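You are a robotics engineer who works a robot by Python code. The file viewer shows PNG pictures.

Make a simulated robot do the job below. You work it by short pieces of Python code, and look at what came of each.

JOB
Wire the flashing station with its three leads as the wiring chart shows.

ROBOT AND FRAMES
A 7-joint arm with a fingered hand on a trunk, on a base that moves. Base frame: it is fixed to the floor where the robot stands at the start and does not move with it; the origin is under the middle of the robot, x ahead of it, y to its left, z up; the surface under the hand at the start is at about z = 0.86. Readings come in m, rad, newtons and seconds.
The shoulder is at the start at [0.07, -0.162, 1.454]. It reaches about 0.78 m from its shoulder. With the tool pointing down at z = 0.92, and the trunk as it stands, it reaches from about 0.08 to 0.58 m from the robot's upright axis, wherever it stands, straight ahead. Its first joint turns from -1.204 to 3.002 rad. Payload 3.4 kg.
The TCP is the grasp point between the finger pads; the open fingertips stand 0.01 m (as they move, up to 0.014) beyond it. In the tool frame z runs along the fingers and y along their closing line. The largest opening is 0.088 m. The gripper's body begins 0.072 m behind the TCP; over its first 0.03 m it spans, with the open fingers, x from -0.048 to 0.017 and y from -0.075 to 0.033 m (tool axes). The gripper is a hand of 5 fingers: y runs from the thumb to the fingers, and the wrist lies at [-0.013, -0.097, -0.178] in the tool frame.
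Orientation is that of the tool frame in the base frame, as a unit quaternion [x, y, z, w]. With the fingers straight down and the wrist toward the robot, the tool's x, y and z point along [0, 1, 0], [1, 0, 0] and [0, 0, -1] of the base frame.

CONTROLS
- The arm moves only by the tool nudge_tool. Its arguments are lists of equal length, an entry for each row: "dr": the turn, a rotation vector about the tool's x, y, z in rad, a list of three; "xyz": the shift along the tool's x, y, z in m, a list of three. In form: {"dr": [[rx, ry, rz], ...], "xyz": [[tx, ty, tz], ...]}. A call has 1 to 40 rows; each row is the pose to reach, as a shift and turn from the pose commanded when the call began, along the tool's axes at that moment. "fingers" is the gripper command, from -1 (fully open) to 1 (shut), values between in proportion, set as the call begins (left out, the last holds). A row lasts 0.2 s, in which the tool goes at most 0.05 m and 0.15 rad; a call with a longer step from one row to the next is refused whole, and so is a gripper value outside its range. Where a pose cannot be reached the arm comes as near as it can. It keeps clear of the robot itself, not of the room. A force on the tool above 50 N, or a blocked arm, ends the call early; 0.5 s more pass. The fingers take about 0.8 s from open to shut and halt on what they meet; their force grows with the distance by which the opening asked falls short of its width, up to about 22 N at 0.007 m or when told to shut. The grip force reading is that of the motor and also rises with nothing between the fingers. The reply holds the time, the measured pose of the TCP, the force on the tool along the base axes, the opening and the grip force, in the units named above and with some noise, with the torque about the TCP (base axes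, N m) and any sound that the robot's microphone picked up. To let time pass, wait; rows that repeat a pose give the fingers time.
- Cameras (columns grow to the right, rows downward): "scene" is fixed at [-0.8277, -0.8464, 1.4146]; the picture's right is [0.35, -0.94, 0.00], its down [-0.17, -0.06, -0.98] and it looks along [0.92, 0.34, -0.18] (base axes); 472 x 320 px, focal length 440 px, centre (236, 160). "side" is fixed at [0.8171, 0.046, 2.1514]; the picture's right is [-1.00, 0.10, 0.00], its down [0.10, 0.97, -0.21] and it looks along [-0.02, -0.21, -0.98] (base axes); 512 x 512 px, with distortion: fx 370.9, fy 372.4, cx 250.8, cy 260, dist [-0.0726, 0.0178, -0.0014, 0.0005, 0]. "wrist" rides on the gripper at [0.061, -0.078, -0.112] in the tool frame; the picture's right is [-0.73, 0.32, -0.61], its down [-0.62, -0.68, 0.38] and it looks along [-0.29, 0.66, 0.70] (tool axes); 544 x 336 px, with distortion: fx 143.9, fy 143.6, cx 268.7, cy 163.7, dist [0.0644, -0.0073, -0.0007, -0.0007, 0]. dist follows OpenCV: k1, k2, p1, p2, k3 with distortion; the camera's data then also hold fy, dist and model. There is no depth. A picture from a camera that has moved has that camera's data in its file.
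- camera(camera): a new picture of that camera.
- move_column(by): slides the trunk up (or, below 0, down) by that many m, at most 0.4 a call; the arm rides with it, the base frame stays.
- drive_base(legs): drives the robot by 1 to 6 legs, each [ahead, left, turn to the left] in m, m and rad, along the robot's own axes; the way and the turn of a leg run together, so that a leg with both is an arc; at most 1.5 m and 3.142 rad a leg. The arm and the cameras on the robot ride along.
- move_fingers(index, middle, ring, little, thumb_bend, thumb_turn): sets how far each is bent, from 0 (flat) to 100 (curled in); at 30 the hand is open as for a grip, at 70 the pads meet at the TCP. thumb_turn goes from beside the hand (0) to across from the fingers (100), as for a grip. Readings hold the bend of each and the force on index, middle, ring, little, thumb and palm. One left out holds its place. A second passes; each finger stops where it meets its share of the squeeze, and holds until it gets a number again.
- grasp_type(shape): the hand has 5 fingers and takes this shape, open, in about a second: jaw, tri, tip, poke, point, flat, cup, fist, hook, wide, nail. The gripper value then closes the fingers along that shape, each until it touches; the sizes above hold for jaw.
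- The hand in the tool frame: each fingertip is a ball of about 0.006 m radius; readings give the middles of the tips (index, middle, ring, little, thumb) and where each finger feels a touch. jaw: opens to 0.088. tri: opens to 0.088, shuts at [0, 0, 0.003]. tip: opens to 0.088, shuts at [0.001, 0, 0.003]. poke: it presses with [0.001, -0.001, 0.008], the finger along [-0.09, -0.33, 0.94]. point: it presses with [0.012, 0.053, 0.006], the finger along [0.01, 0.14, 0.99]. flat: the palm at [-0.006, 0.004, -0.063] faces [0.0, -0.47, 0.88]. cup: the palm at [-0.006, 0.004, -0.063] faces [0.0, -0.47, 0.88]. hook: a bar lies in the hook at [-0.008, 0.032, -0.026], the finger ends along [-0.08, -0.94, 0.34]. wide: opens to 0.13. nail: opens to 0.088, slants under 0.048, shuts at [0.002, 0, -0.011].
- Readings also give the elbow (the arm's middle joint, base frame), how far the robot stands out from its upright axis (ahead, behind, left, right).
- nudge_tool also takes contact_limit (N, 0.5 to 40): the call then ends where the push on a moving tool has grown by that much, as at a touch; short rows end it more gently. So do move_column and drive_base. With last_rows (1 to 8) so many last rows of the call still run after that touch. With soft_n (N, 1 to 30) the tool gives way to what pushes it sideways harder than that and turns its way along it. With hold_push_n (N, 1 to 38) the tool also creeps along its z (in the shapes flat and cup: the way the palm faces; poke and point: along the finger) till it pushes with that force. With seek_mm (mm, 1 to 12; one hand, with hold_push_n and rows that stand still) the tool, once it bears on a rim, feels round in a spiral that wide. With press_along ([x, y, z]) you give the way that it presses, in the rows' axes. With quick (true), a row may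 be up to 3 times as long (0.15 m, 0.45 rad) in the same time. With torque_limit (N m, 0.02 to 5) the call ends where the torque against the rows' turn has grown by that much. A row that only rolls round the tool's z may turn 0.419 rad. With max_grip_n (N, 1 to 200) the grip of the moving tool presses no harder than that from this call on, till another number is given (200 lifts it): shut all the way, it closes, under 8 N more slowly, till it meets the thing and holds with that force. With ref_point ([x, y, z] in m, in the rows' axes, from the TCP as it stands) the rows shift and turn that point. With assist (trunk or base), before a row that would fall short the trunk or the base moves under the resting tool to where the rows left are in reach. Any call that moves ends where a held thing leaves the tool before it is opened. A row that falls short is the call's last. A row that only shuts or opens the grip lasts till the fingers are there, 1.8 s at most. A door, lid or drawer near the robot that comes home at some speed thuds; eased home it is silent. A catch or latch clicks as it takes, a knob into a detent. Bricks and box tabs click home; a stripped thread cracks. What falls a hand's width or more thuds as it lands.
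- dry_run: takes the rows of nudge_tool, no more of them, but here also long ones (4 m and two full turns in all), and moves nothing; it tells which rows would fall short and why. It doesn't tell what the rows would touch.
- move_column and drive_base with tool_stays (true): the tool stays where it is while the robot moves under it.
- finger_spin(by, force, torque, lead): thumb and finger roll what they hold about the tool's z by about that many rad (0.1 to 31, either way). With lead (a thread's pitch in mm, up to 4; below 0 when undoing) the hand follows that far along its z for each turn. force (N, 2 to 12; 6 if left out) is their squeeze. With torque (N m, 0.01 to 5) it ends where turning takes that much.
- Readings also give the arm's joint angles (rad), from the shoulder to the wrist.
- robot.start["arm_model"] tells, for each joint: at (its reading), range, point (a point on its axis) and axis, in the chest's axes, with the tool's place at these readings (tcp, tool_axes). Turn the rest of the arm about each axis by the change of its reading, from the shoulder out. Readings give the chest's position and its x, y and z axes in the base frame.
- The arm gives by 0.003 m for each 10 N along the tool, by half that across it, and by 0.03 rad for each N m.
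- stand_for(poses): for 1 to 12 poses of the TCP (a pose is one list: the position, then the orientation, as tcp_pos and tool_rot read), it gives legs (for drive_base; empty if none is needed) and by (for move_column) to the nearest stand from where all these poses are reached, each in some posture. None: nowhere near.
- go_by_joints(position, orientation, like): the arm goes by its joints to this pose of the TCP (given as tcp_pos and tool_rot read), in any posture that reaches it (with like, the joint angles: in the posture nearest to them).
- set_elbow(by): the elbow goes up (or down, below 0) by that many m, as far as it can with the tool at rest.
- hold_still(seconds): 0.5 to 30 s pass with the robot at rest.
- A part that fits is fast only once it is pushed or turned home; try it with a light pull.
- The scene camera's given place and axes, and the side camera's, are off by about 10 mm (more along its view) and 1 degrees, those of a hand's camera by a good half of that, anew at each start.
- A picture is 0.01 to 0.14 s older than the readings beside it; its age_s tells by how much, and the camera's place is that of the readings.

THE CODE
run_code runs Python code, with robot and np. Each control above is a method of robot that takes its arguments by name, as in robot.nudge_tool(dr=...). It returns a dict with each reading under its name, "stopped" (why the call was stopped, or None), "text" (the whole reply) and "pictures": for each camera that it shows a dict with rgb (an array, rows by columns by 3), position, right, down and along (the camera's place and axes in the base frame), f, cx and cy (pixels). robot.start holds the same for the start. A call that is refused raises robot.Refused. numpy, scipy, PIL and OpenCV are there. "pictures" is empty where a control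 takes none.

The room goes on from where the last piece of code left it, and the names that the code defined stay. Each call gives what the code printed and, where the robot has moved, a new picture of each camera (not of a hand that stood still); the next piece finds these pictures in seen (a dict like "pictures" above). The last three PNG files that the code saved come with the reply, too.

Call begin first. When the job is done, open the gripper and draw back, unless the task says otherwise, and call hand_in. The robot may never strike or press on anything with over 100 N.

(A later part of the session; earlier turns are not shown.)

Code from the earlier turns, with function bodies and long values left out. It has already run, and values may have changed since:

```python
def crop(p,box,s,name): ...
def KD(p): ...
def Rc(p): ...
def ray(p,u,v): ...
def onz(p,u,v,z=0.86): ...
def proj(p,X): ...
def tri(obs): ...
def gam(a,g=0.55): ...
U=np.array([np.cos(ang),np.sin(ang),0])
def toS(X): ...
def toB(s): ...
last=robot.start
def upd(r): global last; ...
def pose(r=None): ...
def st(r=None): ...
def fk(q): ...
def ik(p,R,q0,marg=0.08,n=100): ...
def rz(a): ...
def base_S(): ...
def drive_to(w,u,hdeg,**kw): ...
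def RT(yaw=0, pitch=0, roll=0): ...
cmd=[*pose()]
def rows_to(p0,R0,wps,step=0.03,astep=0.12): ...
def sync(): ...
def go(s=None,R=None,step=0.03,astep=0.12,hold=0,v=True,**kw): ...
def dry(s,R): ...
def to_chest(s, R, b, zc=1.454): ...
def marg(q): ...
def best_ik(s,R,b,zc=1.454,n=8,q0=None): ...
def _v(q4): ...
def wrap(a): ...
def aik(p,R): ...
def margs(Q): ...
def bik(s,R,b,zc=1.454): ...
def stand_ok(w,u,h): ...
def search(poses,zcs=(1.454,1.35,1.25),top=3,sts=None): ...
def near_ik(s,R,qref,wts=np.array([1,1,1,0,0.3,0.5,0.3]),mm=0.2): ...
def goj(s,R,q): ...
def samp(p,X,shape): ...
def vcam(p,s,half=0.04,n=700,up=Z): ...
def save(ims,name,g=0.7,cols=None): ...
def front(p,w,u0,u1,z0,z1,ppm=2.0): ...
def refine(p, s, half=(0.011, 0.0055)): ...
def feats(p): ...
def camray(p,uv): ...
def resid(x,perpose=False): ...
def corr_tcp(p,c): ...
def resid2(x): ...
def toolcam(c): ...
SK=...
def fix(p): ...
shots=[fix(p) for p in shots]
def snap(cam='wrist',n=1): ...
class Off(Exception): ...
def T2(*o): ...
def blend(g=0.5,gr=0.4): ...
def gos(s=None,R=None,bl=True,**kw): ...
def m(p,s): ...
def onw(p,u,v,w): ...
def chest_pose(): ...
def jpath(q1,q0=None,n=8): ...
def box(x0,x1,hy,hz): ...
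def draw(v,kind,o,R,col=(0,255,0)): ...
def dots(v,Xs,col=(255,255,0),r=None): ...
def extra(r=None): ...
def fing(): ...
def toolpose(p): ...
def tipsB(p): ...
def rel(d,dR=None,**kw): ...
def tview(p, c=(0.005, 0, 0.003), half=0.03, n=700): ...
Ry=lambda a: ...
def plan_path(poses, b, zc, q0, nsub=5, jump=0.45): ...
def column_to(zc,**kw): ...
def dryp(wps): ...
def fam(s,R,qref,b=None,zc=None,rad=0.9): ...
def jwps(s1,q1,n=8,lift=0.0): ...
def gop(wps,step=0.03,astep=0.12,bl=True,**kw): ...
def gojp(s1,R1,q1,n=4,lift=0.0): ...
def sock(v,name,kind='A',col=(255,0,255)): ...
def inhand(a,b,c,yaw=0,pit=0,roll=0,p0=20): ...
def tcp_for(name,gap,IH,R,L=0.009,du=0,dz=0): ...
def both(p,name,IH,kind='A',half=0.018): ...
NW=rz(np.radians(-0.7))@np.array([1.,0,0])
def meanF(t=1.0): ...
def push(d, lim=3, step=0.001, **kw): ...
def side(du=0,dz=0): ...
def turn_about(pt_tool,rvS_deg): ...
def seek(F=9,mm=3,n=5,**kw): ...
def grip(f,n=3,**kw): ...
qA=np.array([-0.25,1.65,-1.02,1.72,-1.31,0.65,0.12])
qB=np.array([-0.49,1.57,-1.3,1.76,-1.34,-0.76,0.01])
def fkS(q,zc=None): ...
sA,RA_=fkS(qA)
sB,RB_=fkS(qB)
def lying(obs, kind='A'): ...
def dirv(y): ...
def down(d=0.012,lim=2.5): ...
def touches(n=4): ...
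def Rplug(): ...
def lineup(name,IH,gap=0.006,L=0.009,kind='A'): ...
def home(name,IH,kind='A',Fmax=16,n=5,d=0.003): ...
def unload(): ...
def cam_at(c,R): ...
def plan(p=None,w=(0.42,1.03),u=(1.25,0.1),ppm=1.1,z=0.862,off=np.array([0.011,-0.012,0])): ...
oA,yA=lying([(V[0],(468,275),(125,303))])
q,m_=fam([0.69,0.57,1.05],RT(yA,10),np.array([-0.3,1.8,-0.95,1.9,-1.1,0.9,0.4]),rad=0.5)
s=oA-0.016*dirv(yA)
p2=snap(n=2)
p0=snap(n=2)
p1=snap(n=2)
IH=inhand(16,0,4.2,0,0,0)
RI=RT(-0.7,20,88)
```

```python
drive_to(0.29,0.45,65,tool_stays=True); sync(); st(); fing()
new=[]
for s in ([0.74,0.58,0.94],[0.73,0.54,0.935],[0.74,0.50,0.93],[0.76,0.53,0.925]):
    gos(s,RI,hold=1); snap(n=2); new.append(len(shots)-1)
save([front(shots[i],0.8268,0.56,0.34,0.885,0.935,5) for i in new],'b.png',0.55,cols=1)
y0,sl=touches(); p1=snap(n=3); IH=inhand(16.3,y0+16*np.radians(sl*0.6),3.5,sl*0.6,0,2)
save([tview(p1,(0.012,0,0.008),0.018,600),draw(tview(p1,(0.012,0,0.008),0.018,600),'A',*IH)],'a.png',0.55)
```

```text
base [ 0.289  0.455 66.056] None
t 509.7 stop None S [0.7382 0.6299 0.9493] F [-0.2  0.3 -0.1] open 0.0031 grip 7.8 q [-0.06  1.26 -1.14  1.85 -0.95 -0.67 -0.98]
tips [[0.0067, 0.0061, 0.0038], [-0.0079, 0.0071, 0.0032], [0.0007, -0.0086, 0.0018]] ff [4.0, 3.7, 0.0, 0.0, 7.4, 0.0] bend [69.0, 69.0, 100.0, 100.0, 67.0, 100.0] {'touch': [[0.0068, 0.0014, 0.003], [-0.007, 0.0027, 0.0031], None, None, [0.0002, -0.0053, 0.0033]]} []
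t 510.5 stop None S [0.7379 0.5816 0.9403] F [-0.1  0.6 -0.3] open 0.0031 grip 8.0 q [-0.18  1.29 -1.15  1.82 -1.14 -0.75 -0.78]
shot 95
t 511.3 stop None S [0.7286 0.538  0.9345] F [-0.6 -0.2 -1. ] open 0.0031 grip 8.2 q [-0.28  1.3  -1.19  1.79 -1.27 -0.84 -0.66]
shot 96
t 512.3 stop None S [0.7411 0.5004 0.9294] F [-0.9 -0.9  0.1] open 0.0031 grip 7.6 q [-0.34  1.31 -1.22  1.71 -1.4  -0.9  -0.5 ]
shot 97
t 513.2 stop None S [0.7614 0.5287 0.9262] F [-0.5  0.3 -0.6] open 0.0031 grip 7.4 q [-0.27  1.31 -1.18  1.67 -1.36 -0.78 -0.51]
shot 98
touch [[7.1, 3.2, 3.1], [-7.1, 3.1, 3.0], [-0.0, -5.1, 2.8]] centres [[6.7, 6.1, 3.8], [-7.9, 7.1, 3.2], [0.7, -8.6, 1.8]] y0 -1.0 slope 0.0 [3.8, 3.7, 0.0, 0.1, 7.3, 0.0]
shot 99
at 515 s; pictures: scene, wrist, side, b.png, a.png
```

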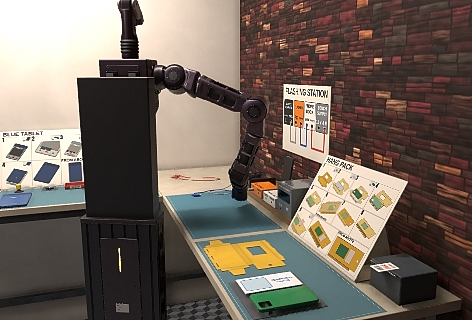

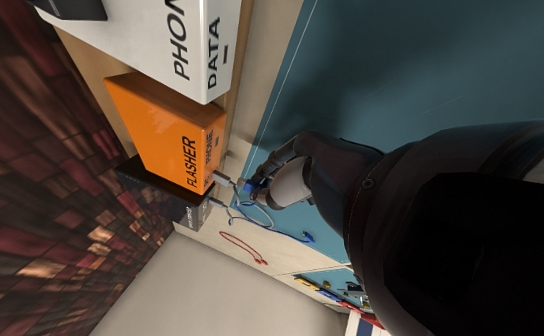

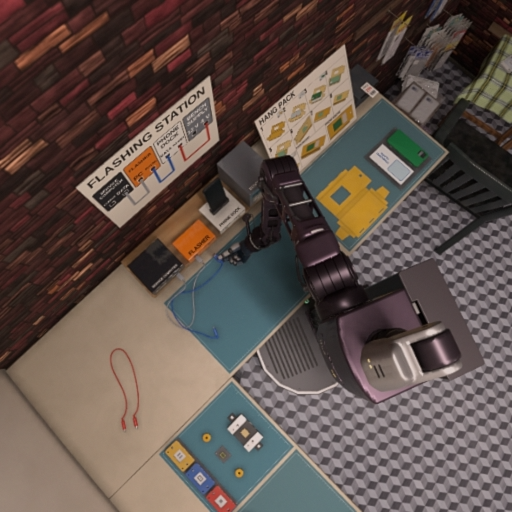

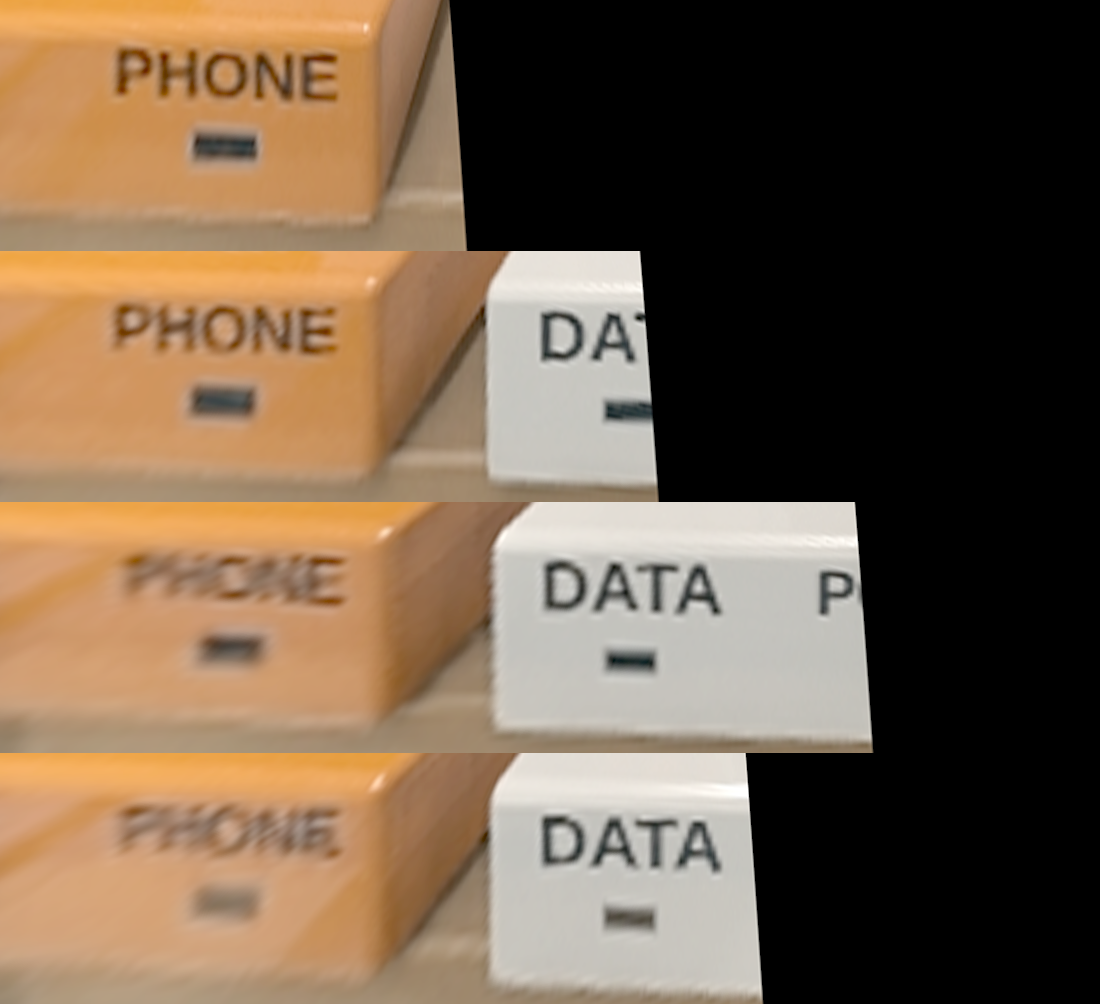

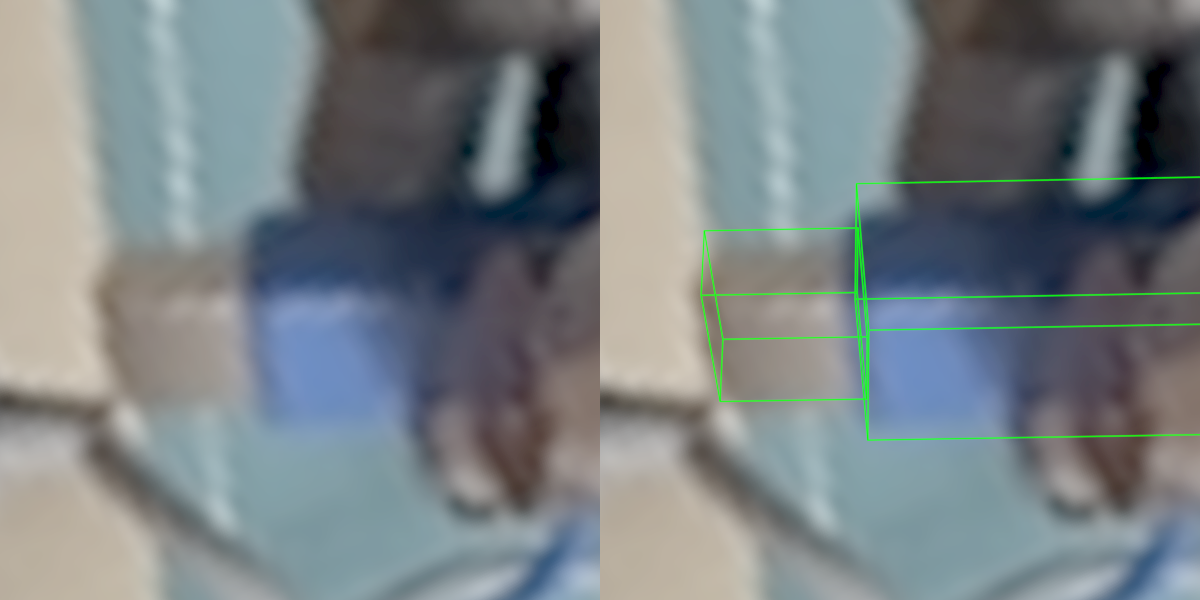

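```python
SK['PH']=[0.8268,0.515,0.9054]; SK['DD']=[0.8255,0.434,0.9048]
IH=inhand(16.8,-1.5,4.0,-1,0,2)
p1=lineup('PH',IH,gap=0.005); fing()
def mv(dw=0,du=0,dz=0,n=1,hold=0,**kw):
    d=toB(NW*dw+np.array([0,du,dz])); x=cmd[1].T@d
    xyz=[[float(a) for a in x*(i+1)/n] for i in range(n)]; xyz+=[xyz[-1]]*hold
    r=upd(robot.nudge_tool(dr=[[0,0,0]]*len(xyz),xyz=xyz,**kw)); cmd[0]=cmd[0]+d
    if r['stopped']: print('STOP',r['stopped']); sync()
    return r
def mF(t=1.0):
    r=upd(robot.hold_still(seconds=t)); return toS(r.get('mean force',r['contact_force']))
F0=mF(2); print('F0',F0)
ims=[both(p1,'PH',IH)[1]]
for k in range(5):
    mv(0.002,n=2); F=mF()-F0; print(k,toS(last['tcp_pos']),F.round(1))
    if F[0]<-2.5: break
ims.append(both(snap(n=2),'PH',IH)[0]); save(ims,'a.png',0.55)
```

```text
[0.7959 0.5113 0.9043]
t 516.2 stop None S [0.7916 0.5125 0.9173] F [ 0.3  0.  -0.3] open 0.0031 grip 7.5 q [-0.26  1.31 -1.18  1.53 -1.52 -0.76 -0.28]
t 517.2 stop None S [0.7964 0.5122 0.903 ] F [-0.7  0.4 -0.7] open 0.0031 grip 7.9 q [-0.24  1.26 -1.18  1.45 -1.56 -0.74 -0.24]
shot 100
tip by camera [0.8228 0.5144 0.9052] [0.8268, 0.515, 0.9054]
tips [[0.0067, 0.0061, 0.0038], [-0.0079, 0.0071, 0.0032], [0.0007, -0.0086, 0.0018]] ff [3.8, 3.7, 0.1, 0.0, 7.4, 0.0] bend [69.0, 69.0, 100.0, 100.0, 67.0, 100.0] {'touch': [[0.0072, 0.0028, 0.0027], [-0.0067, 0.0036, 0.003], None, None, [0.0, -0.005, 0.002]]} []
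F0 [-0.0219  0.0832 -0.21  ]
0 [0.7989 0.5104 0.9032] [0.2 0.3 0.1]
1 [0.8009 0.5117 0.9046] [ 0.3 -0.1  0.1]
2 [0.8001 0.5113 0.9047] [-1.8 -0.5 -0.2]
3 [0.8023 0.511  0.9039] [-4.  -0.9 -0.3]
shot 101
at 526 s; pictures: scene, wrist, side, a.png
```

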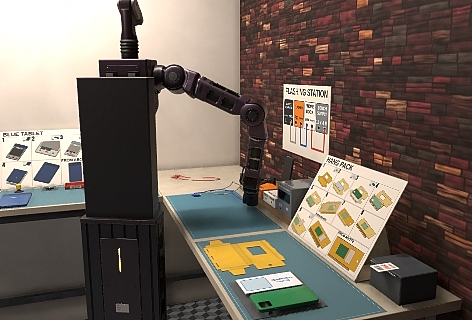

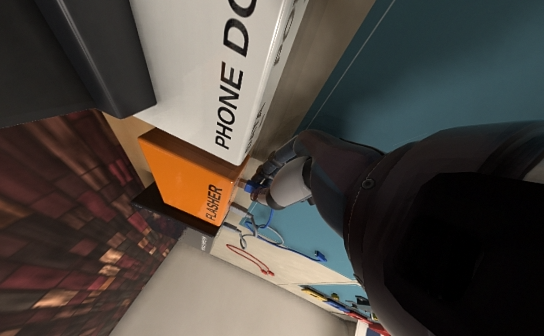

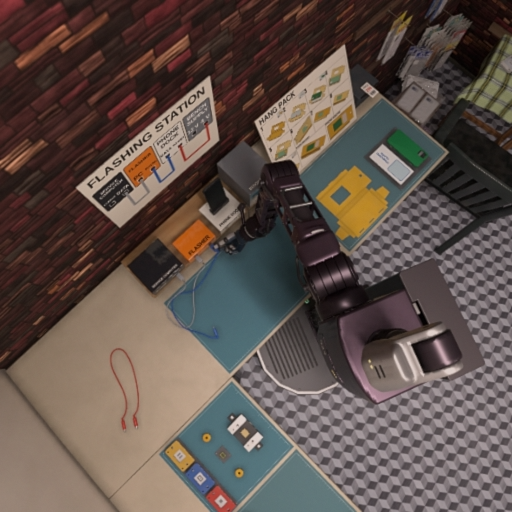

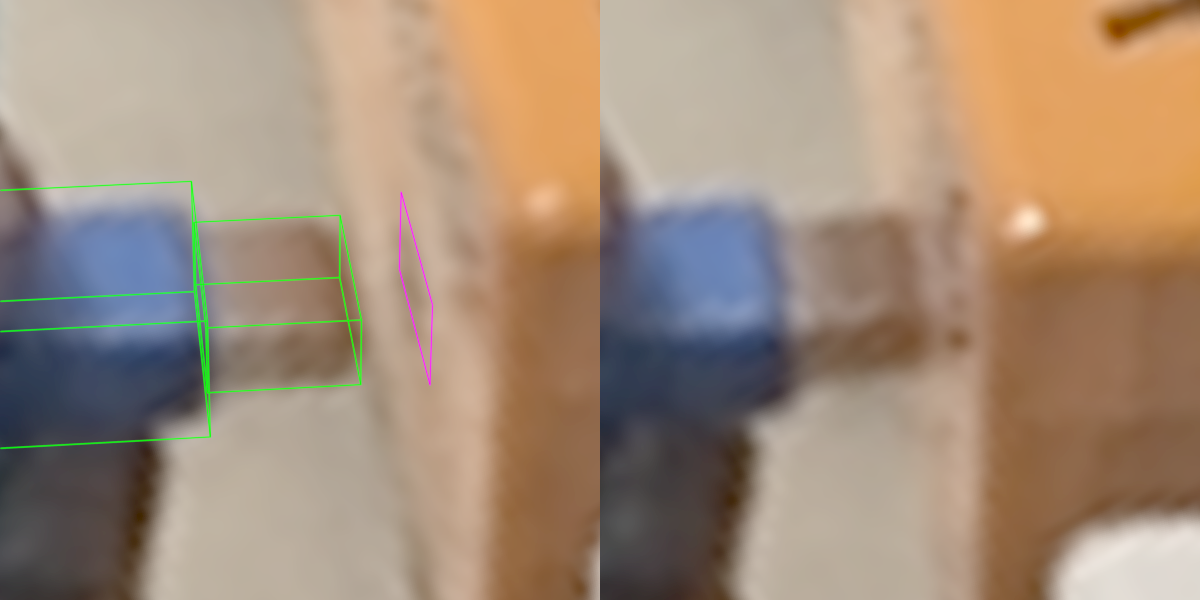

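```python
cur=[0.0,0.0]
def probe(offs,F0,back=0.0055,thr=-2.2):
    for du,dz in offs:
        mv(-back,n=2); mv(0,(du-cur[0])/1000,(dz-cur[1])/1000); cur[:]=[du,dz]
        mv(back,n=4); F=mF()-F0; print((du,dz),toS(last['tcp_pos']),F.round(1))
        if F[0]>thr: return True
    return False
ok=probe([(-1,0),(-1,1),(-1,-1),(0,1),(0,-1),(-2,0),(1,0),(-2,1),(-2,-1),(1,1),(1,-1)],F0); print(ok); fing()
save(both(snap(n=2),'PH',IH),'a.png',0.55)
```

```text
(-1, 0) [0.8016 0.5109 0.9046] [-3.3 -1.  -0.9]
(-1, 1) [0.8027 0.5097 0.9052] [-3.5 -0.8 -0.8]
(-1, -1) [0.8023 0.5117 0.9035] [-3.  -0.5 -0.1]
(0, 1) [0.8033 0.5101 0.9061] [-3.6 -1.  -0.7]
(0, -1) [0.8019 0.5103 0.9049] [-3.1 -0.6 -0.5]
(-2, 0) [0.8031 0.5094 0.9064] [-2.5 -0.4 -0.3]
(1, 0) [0.8028 0.5103 0.9063] [-3.3 -0.9  0. ]
(-2, 1) [0.8029 0.5098 0.9053] [-2.2  0.2 -1.5]
True
tips [[0.008, 0.0059, 0.0044], [-0.006, 0.0057, 0.0031], [0.0008, -0.0091, 0.0019]] ff [6.7, 5.5, 0.0, 0.0, 10.6, 0.0] bend [68.0, 70.0, 100.0, 100.0, 67.0, 100.0] {'touch': [[0.0081, 0.0034, 0.0036], [-0.0055, 0.0027, 0.0027], None, None, [0.0005, -0.0041, 0.001]]} []
shot 102
at 556 s; pictures: scene, wrist, side, a.png
```

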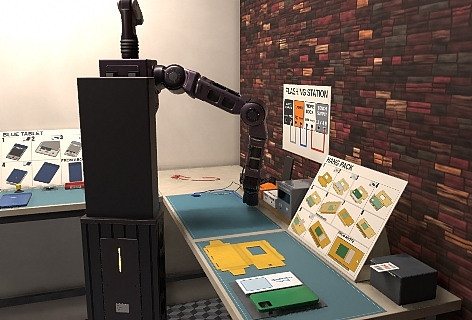

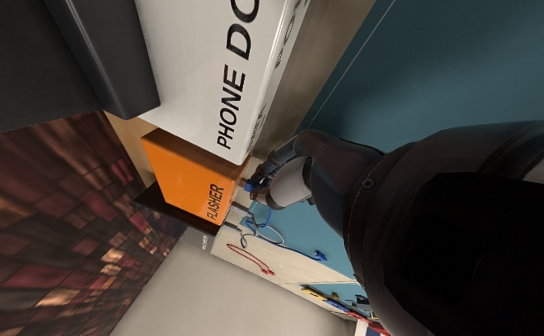

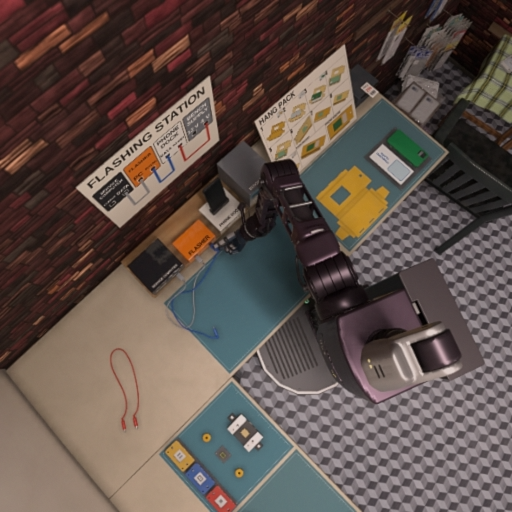

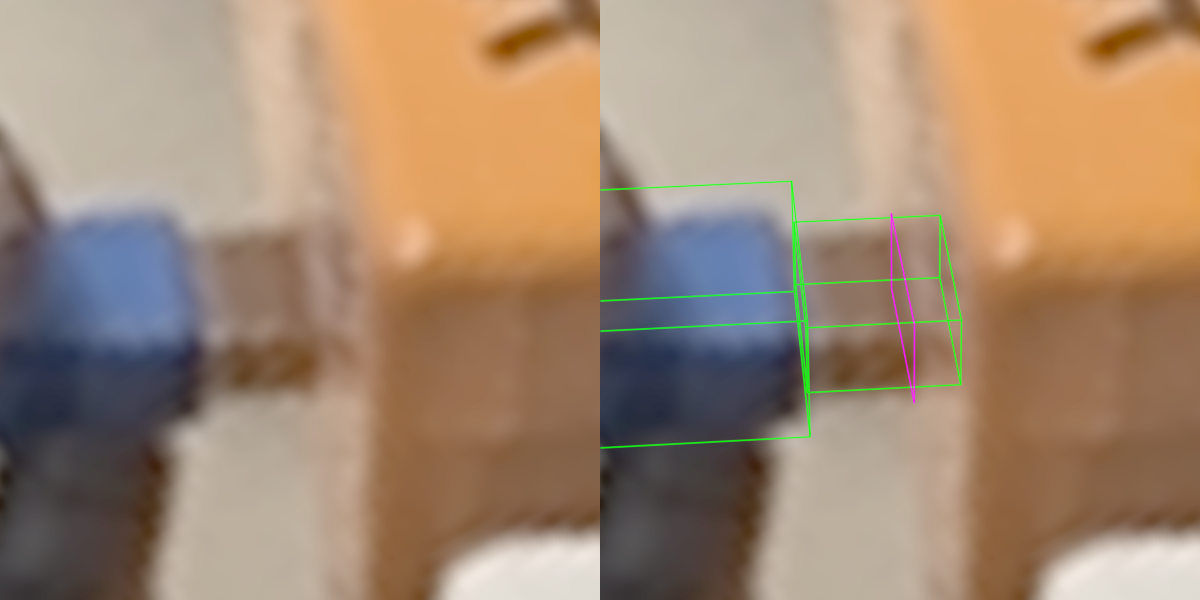

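```python
mv(0,0,-0.0015); cur[1]-=1.5; print((mF()-F0).round(1))
ims=[]
for k in range(3):
    mv(0.002,n=2); F=mF()-F0; print(toS(last['tcp_pos']),F.round(1)); ims.append(both(snap(n=2),'PH',IH,half=0.025)[0]['rgb'][150:450,50:450])
save(ims,'a.png',0.55); fing()
```

```text
[-2.4 -0.2 -0.3]
[0.8044 0.5092 0.9048] [-3.8 -0.4  0. ]
shot 103
[0.8065 0.5096 0.9044] [-6.4 -0.5  0.2]
shot 104
[0.8066 0.5084 0.9044] [-7.8 -0.8 -0.3]
shot 105
tips [[0.0055, 0.0058, 0.0027], [-0.0081, 0.0062, 0.0034], [-0.001, -0.0089, 0.002]] ff [6.1, 6.2, 0.0, 0.0, 12.0, 0.1] bend [70.0, 70.0, 100.0, 100.0, 67.0, 100.0] {'touch': [[0.0057, 0.0019, 0.0026], [-0.0078, 0.0033, 0.0023], None, None, [-0.0012, -0.0057, 0.002]]} []
at 563 s; pictures: scene, wrist, side, a.png
```

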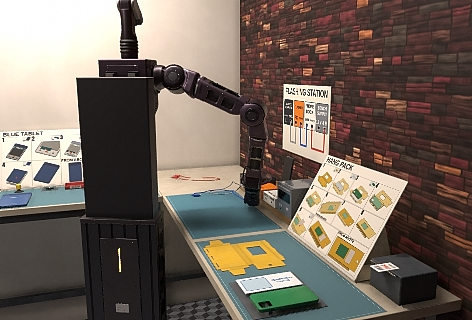

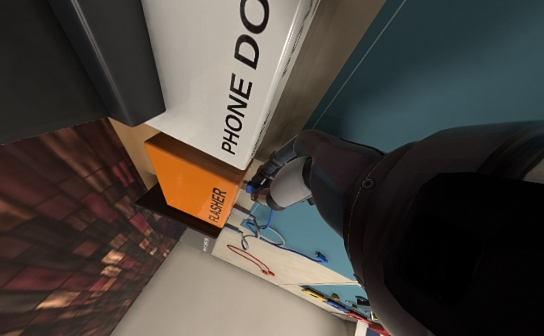

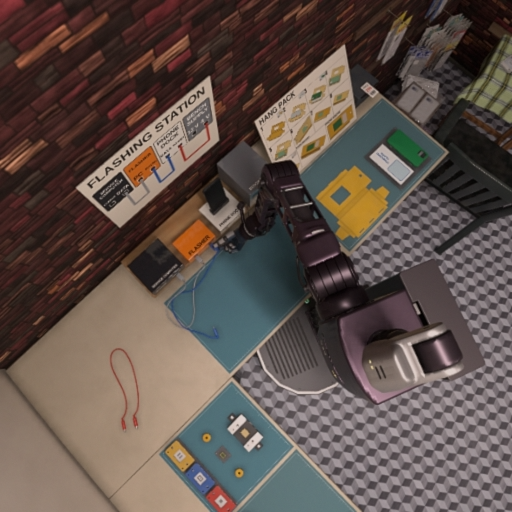

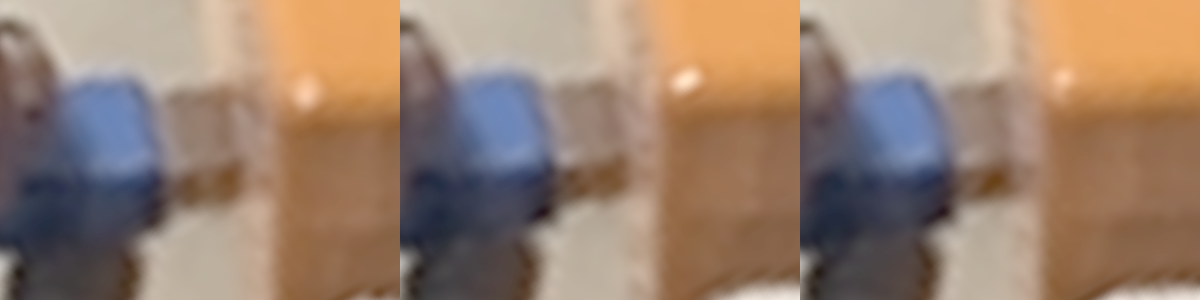

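```python
mv(-0.003,0,0,n=2); mv(0,0.0015,0); grip(1,max_grip_n=17); print((mF()-F0).round(1))
def home2(name,IH,kind='A',Fmax=15,n=7,d=0.0025):
    ims=[]
    for k in range(n):
        mv(d,n=3); F=mF()-F0; print(toS(last['tcp_pos']),F.round(1),last['finger forces']); ims.append(both(snap(n=2),name,IH,kind,half=0.025)[0]['rgb'][150:450,50:450])
        if F[0]<-Fmax: break
    save(ims,'a.png',0.55,cols=3); fing()
home2('PH',IH,n=6)
```

```text
t 565.2 stop None S [0.8044 0.5092 0.9045] F [-5.9 -1.  -2.2] open 0.0006 grip 16.9 q [-0.24  1.26 -1.18  1.42 -1.6  -0.73 -0.19]
tips [[0.0074, 0.0049, 0.0039], [-0.0049, 0.0068, 0.0035], [-0.0006, -0.0087, 0.0018]] ff [9.1, 9.5, 0.1, 0.0, 16.7, 0.1] bend [68.0, 69.0, 100.0, 100.0, 67.0, 100.0] {'touch': [[0.0084, 0.0015, 0.0044], [-0.0048, 0.0028, 0.0028], None, None, [0.0, -0.0053, 0.002]]} []
[-6.  -1.1 -1.7]
[0.8042 0.5103 0.9041] [-8.4 -1.7 -1.2] [9.3, 10.2, 0.1, 0.0, 19.2, 0.1]
shot 106
[0.8062 0.5075 0.904 ] [-11.   -1.2   0.2] [7.8, 10.6, 0.1, 0.0, 19.3, 0.1]
shot 107
[0.8101 0.5102 0.9028] [-11.   -1.    2.2] [7.5, 10.0, 0.1, 0.1, 20.1, 0.1]
shot 108
[0.8106 0.5104 0.905 ] [-12.3  -0.6   2.7] [13.1, 7.6, 0.1, 0.0, 20.1, 0.0]
shot 109
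[0.8116 0.5098 0.9055] [-14.9   0.6   0.1] [12.5, 8.3, 0.1, 0.0, 17.8, 0.1]
shot 110
[0.8127 0.5101 0.9052] [-17.3   0.9   1.6] [18.6, 7.2, 0.0, 0.0, 19.1, 0.0]
shot 111
tips [[0.0074, 0.0046, 0.0027], [-0.0095, 0.0067, 0.003], [-0.0002, -0.0094, 0.0018]] ff [18.6, 7.2, 0.0, 0.0, 19.1, 0.0] bend [70.0, 70.0, 100.0, 100.0, 66.0, 100.0] {'touch': [[0.0089, 0.0044, 0.0056], [-0.01, 0.0018, 0.0031], None, None, [0.0002, -0.0061, 0.0022]]} []
at 578 s; pictures: scene, wrist, side, a.png
```

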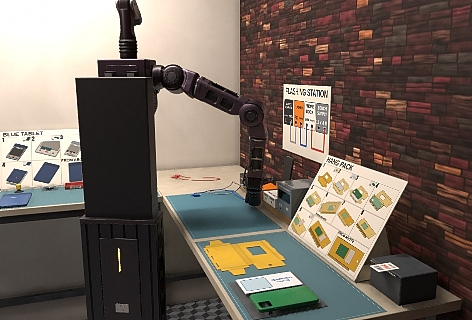

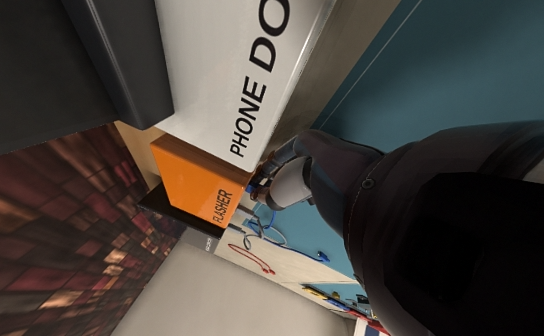

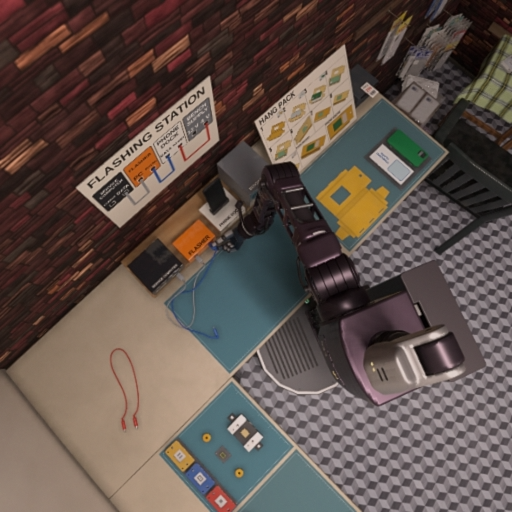

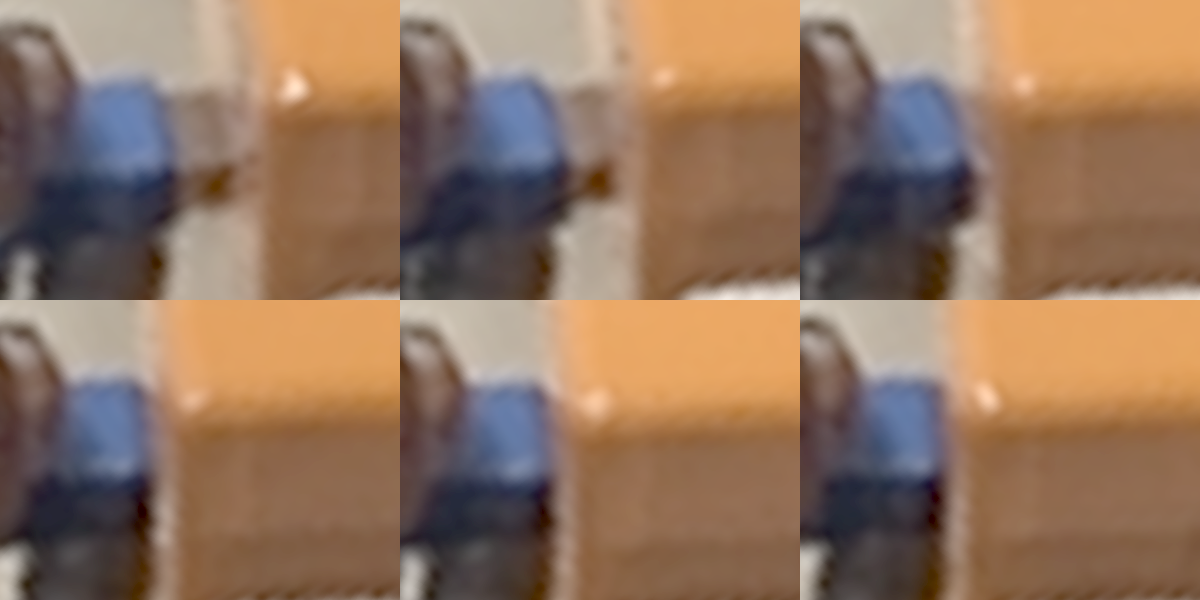

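```python
def unload():
    for k in range(8):
        F=mF(0.6)
        if F[0]>-4.0: break
        mv(float(max(-0.005,0.0004*F[0])),n=2)
    print('unloaded',F.round(1))
unload(); grip(0.72); sync()
rel([-0.004,-0.012,0],step=0.004,contact_limit=4); rel([-0.014,-0.015,0.003],step=0.01,contact_limit=4); fing()
gos([0.75,0.50,0.95],RI)
gos([0.73,0.62,0.98],RI); p1=snap(n=2)
save([plan()],'a.png',1)
save([vcam(p1,[0.815,0.516,0.906],0.04,600),vcam(p1,[0.6,0.72,0.866],0.05,600)],'b.png',0.6)
```

```text
unloaded [-3.8 -0.4  0.1]
t 583.0 stop None S [0.8128 0.5107 0.9048] F [-0.3  0.1  0.1] open 0.012 grip 0.1 q [-0.23  1.26 -1.18  1.39 -1.63 -0.73 -0.14]
tips [[0.0072, 0.0111, 0.0045], [-0.0103, 0.0116, 0.0034], [-0.0002, -0.0138, 0.0021]] ff [0.8, 0.0, 0.0, 0.0, 0.0, 0.0] bend [65.0, 65.0, 100.0, 100.0, 64.0, 100.0] {'touch': [[0.0106, 0.0123, 0.0098], None, None, None, None]} []
t 584.4 stop None S [0.8094 0.5015 0.9054] F [ 0.2 -0.1 -0.7] open 0.0123 grip 0.1 q [-0.25  1.26 -1.18  1.4  -1.63 -0.76 -0.14]
t 585.7 stop None S [0.7952 0.4852 0.9084] F [-0.5  1.3  0.8] open 0.0123 grip 0.0 q [-0.3   1.28 -1.19  1.43 -1.61 -0.82 -0.18]
tips [[0.0073, 0.0134, 0.0041], [-0.0072, 0.0112, 0.0028], [-0.0002, -0.0138, 0.0021]] ff [0.1, 0.0, 0.1, 0.0, 0.0, 0.0] bend [63.0, 65.0, 95.0, 96.0, 64.0, 100.0] {} []
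t 587.1 stop None S [0.7498 0.5022 0.9493] F [ 0.4  0.5 -0.1] open 0.0123 grip 0.1 q [-0.38  1.38 -1.18  1.78 -1.36 -0.89 -0.51]
t 588.6 stop None S [0.7299 0.6185 0.9799] F [0.1 0.3 0.1] open 0.0123 grip 0.1 q [-0.16  1.35 -1.06  2.01 -0.88 -0.74 -1.03]
shot 112
at 589 s; pictures: scene, wrist, side, a.png, b.png
```

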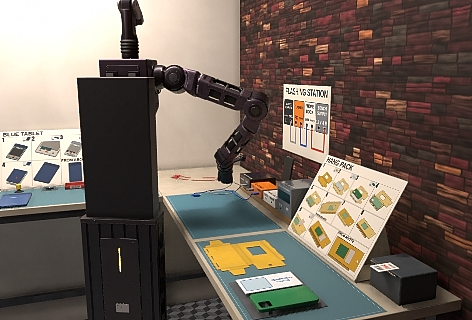

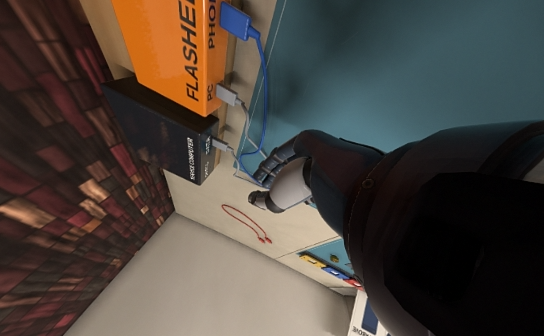

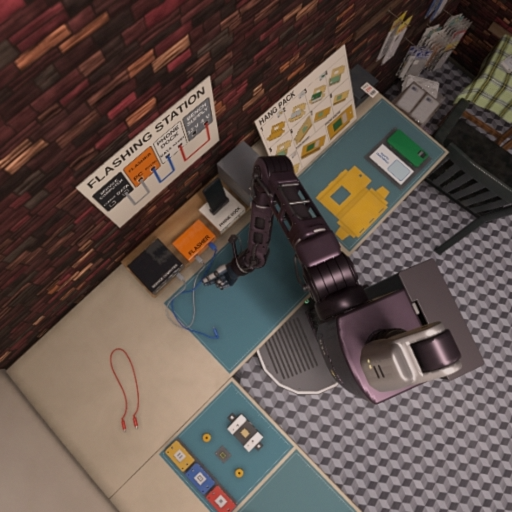

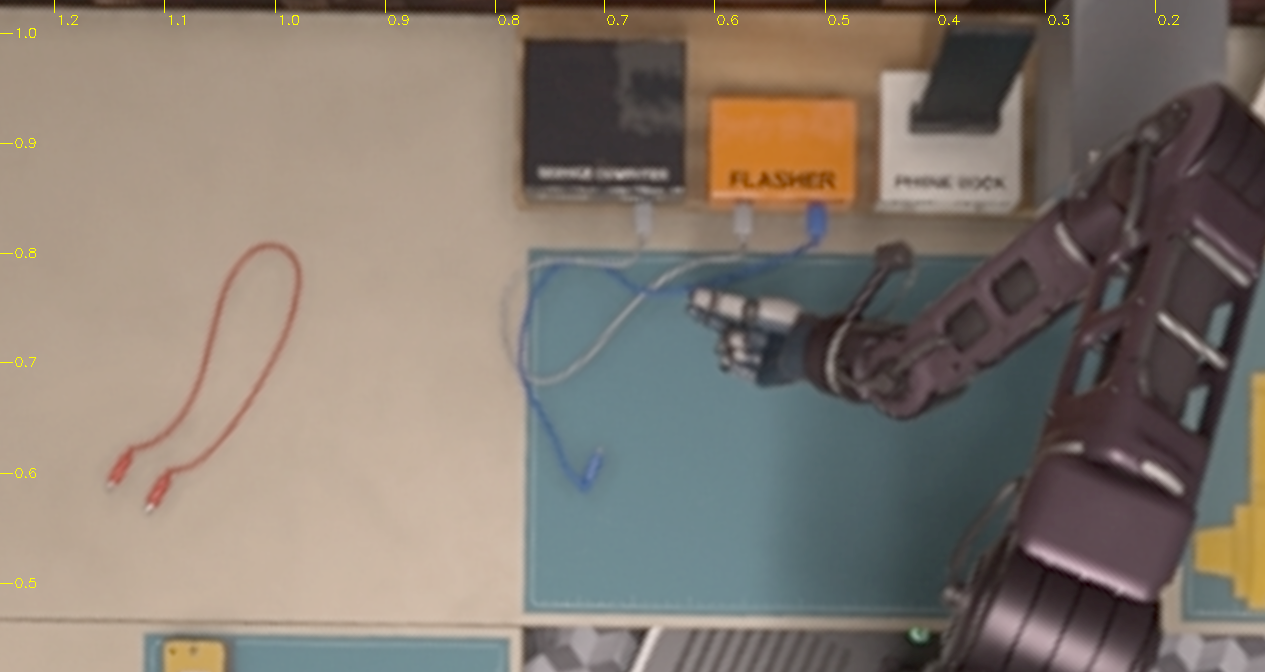

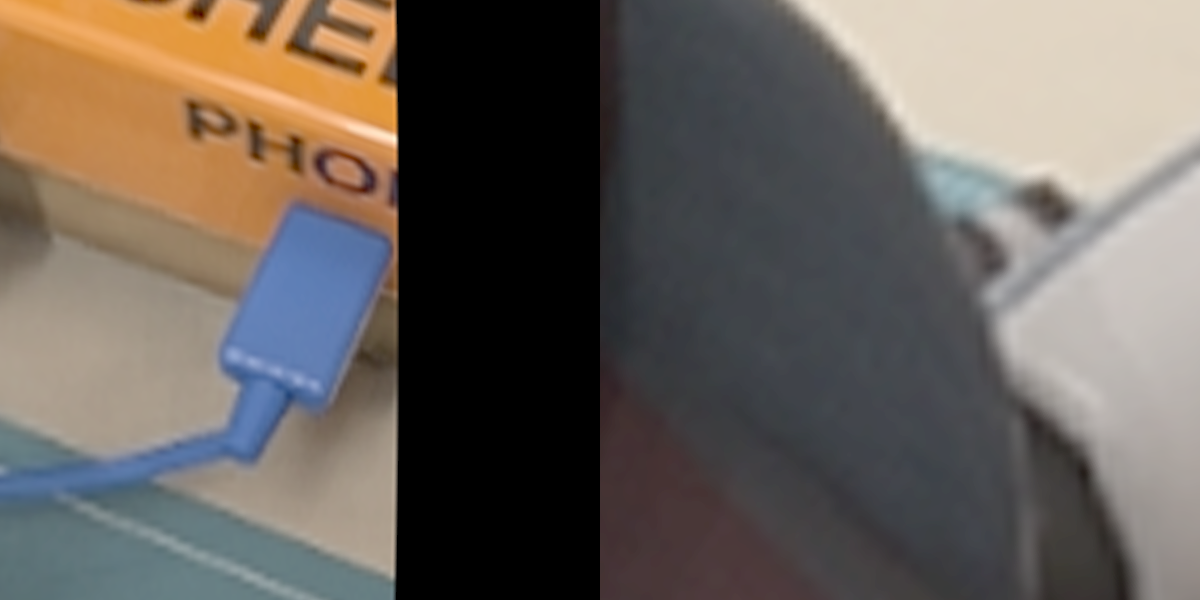

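```python
gos([0.74,0.64,0.98],RI)
drive_to(0.27,0.52,90,tool_stays=True); sync(); st()
sA,RA_=fkS(qA); sB,RB_=fkS(qB)
gos(sB,RB_); goj(sA,RA_,qA)
R=RT(-30,5); gos([0.74,0.55,0.97],R,fingers=0.4); gos(cam_at([0.824,0.53,1.075],R),R,hold=1); p1=snap(n=3); print(toS(p1['position']))
gos([0.62,0.66,0.96],RT(-20,10),hold=1); p2=snap(n=3)
gos([0.565,0.70,0.93],RT(-20,10),hold=1); p3=snap(n=3)
c=[0.605,0.712,0.866]; V=[vcam(p2,c,0.04,600),vcam(p3,c,0.04,600)]
save([vcam(p1,[0.82,0.515,0.906],0.025,600,up=U),vcam(p1,[0.82,0.579,0.906],0.025,600,up=U)]+V,'a.png',0.55,cols=2)
```

```text
t 589.3 stop None S [0.7387 0.6385 0.9793] F [ 0.2  0.4 -0.6] open 0.0123 grip 0.1 q [-0.11  1.32 -1.04  1.97 -0.81 -0.68 -1.09]
base [ 0.271  0.517 89.777] None
t 594.7 stop None S [0.7408 0.6353 0.9783] F [-0.3 -0.7 -0.6] open 0.0123 grip 0.2 q [-0.6   1.43 -1.27  1.82 -1.18 -1.3  -0.29]
t 595.9 stop None S [0.7456 0.6415 0.9425] F [-0.3 -0.1 -0.2] open 0.0123 grip 0.0 q [-0.55  1.57 -1.24  1.78 -1.32 -0.76 -0.01]
t 597.9 stop None S [0.729  0.6314 0.9361] F [ 0.4  0.2 -0.1] open 0.0122 grip 0.3 q [-0.32  1.66 -0.96  1.73 -1.31  0.64  0.14]
t 599.3 stop None S [0.7401 0.5494 0.9687] F [ 0.6 -0.2  0.5] open 0.0257 grip 0.1 q [-0.38  1.73 -1.03  1.75 -1.2   0.78  0.29]
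t 601.1 stop None S [0.7456 0.4808 0.9476] F [-0.5  0.  -0.3] open 0.0257 grip 0.0 q [-0.45  1.67 -1.18  1.68 -1.12  0.58  0.14]
shot 113
[0.8251 0.5303 1.0762]
t 604.1 stop None S [0.6184 0.6609 0.9588] F [-0.9  0.1 -0.9] open 0.0257 grip 0.1 q [ 0.11  1.36 -0.99  1.99 -1.73  1.41  0.97]
shot 114
t 605.3 stop None S [0.5645 0.6993 0.9295] F [-0.   0.3 -0.5] open 0.0257 grip 0.1 q [ 0.5   1.16 -1.36  1.9  -1.72  1.42  1.1 ]
shot 115
at 605 s; pictures: scene, wrist, side, a.png
```

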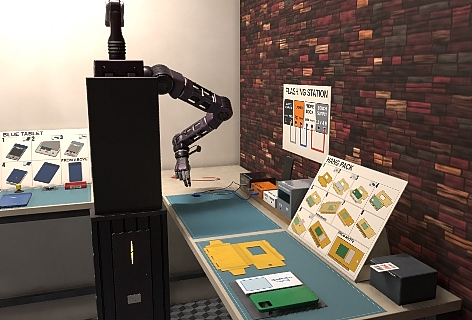

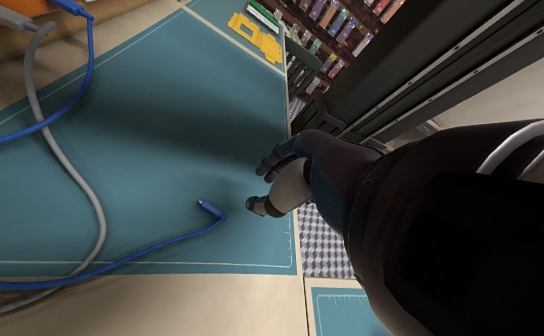

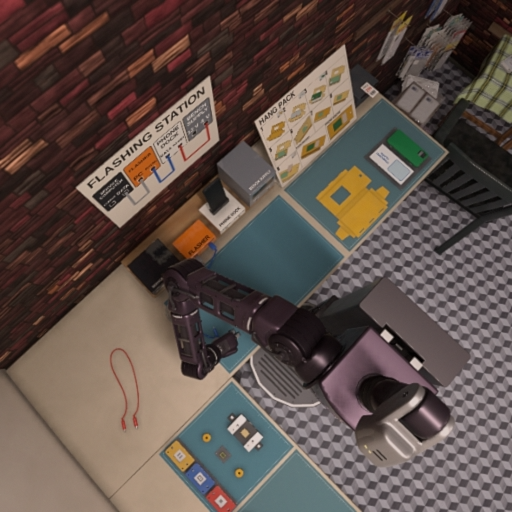

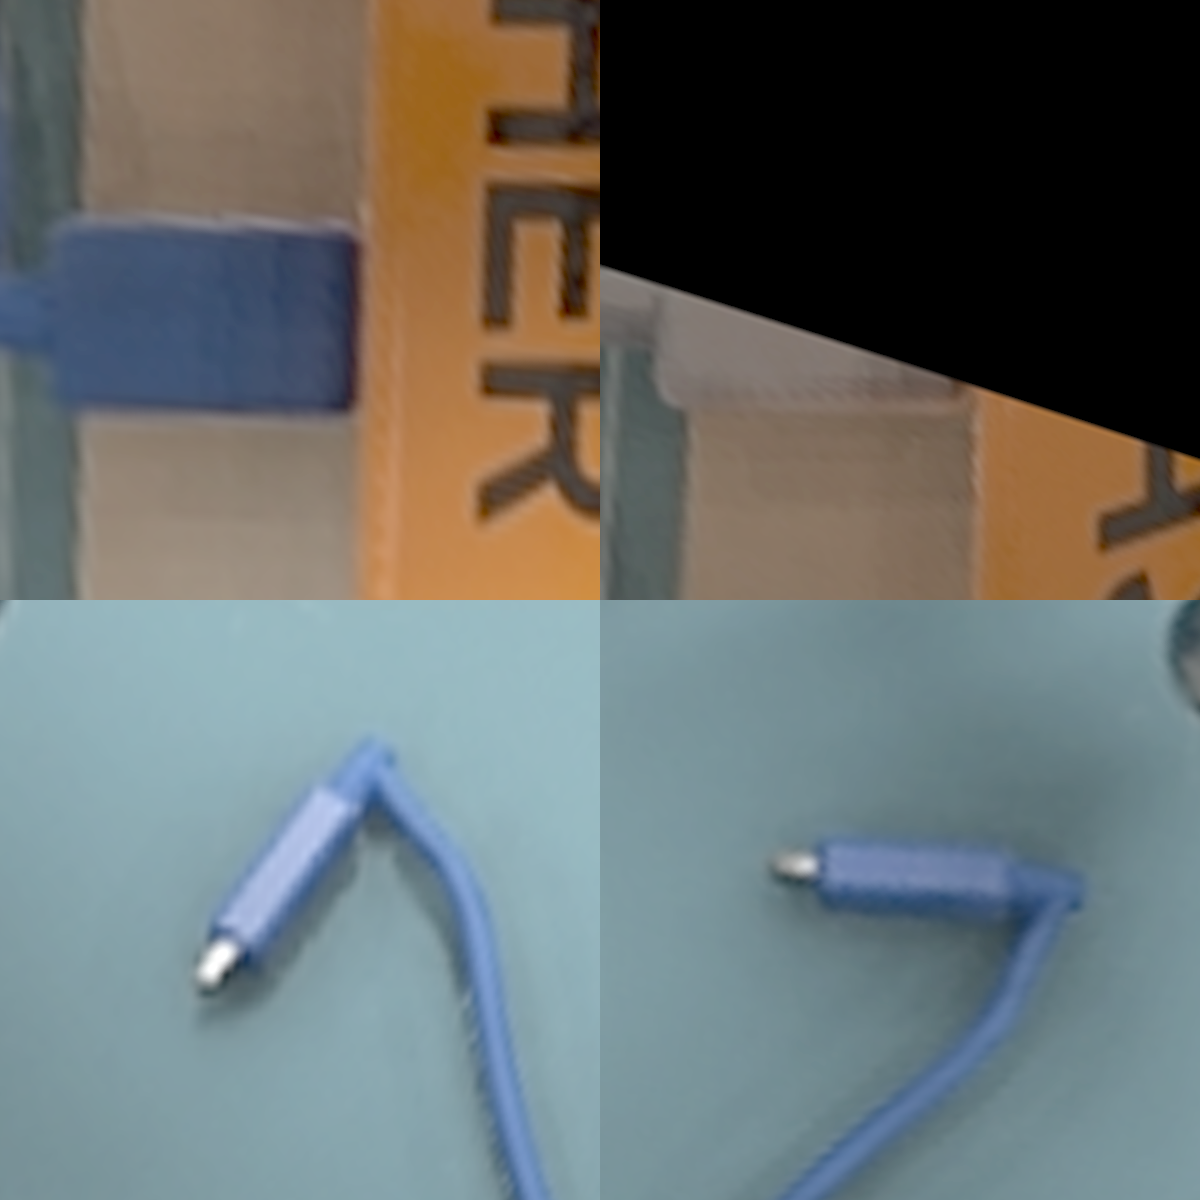

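```python
oC,yC=lying([(V[0],(203,388),(380,148)),(V[1],(170,262),(482,290))],'C')
s=oC-0.0125*dirv(yC); print(s)
dryp([(np.r_[s[:2],0.89],RT(yC,0)),(np.r_[s[:2],0.869],RT(yC,0))])
gos(np.r_[s[:2],0.90],RT(yC,0),fingers=0.55); gos(np.r_[s[:2],0.88],RT(yC,0),contact_limit=4,hold=1); p2=snap(n=2); print(toS(toolpose(p2)[0]))
save([draw(V[1],'C',toB(oC),RT(yC)),dots(draw(vcam(p2,oC,0.035,600),'C',toB(oC),RT(yC)),tipsB(p2),r=0.006)],'a.png',0.55)
```

```text
[[0.6205 0.7024 0.87  ]
 [0.6198 0.7025 0.87  ]] [[0.5813 0.7184 0.866 ]
 [0.5816 0.7187 0.866 ]]
len 0.041927601378481304 yaw -22.513389195355007 front [0.6137 0.7051]
[0.6022 0.7099 0.866 ]
every row is in reach
t 606.1 stop None S [0.6012 0.7094 0.9004] F [-0.4 -0.7  0.1] open 0.0211 grip 0.1 q [ 0.45  1.22 -1.36  1.68 -1.56  1.23  0.73]
t 607.3 stop None S [0.6034 0.7088 0.8801] F [ 0.  -0.3  0.2] open 0.0192 grip 0.0 q [ 0.44  1.16 -1.37  1.59 -1.57  1.21  0.69]
shot 116
[0.605  0.709  0.8804]
at 607 s; pictures: scene, wrist, side, a.png
```

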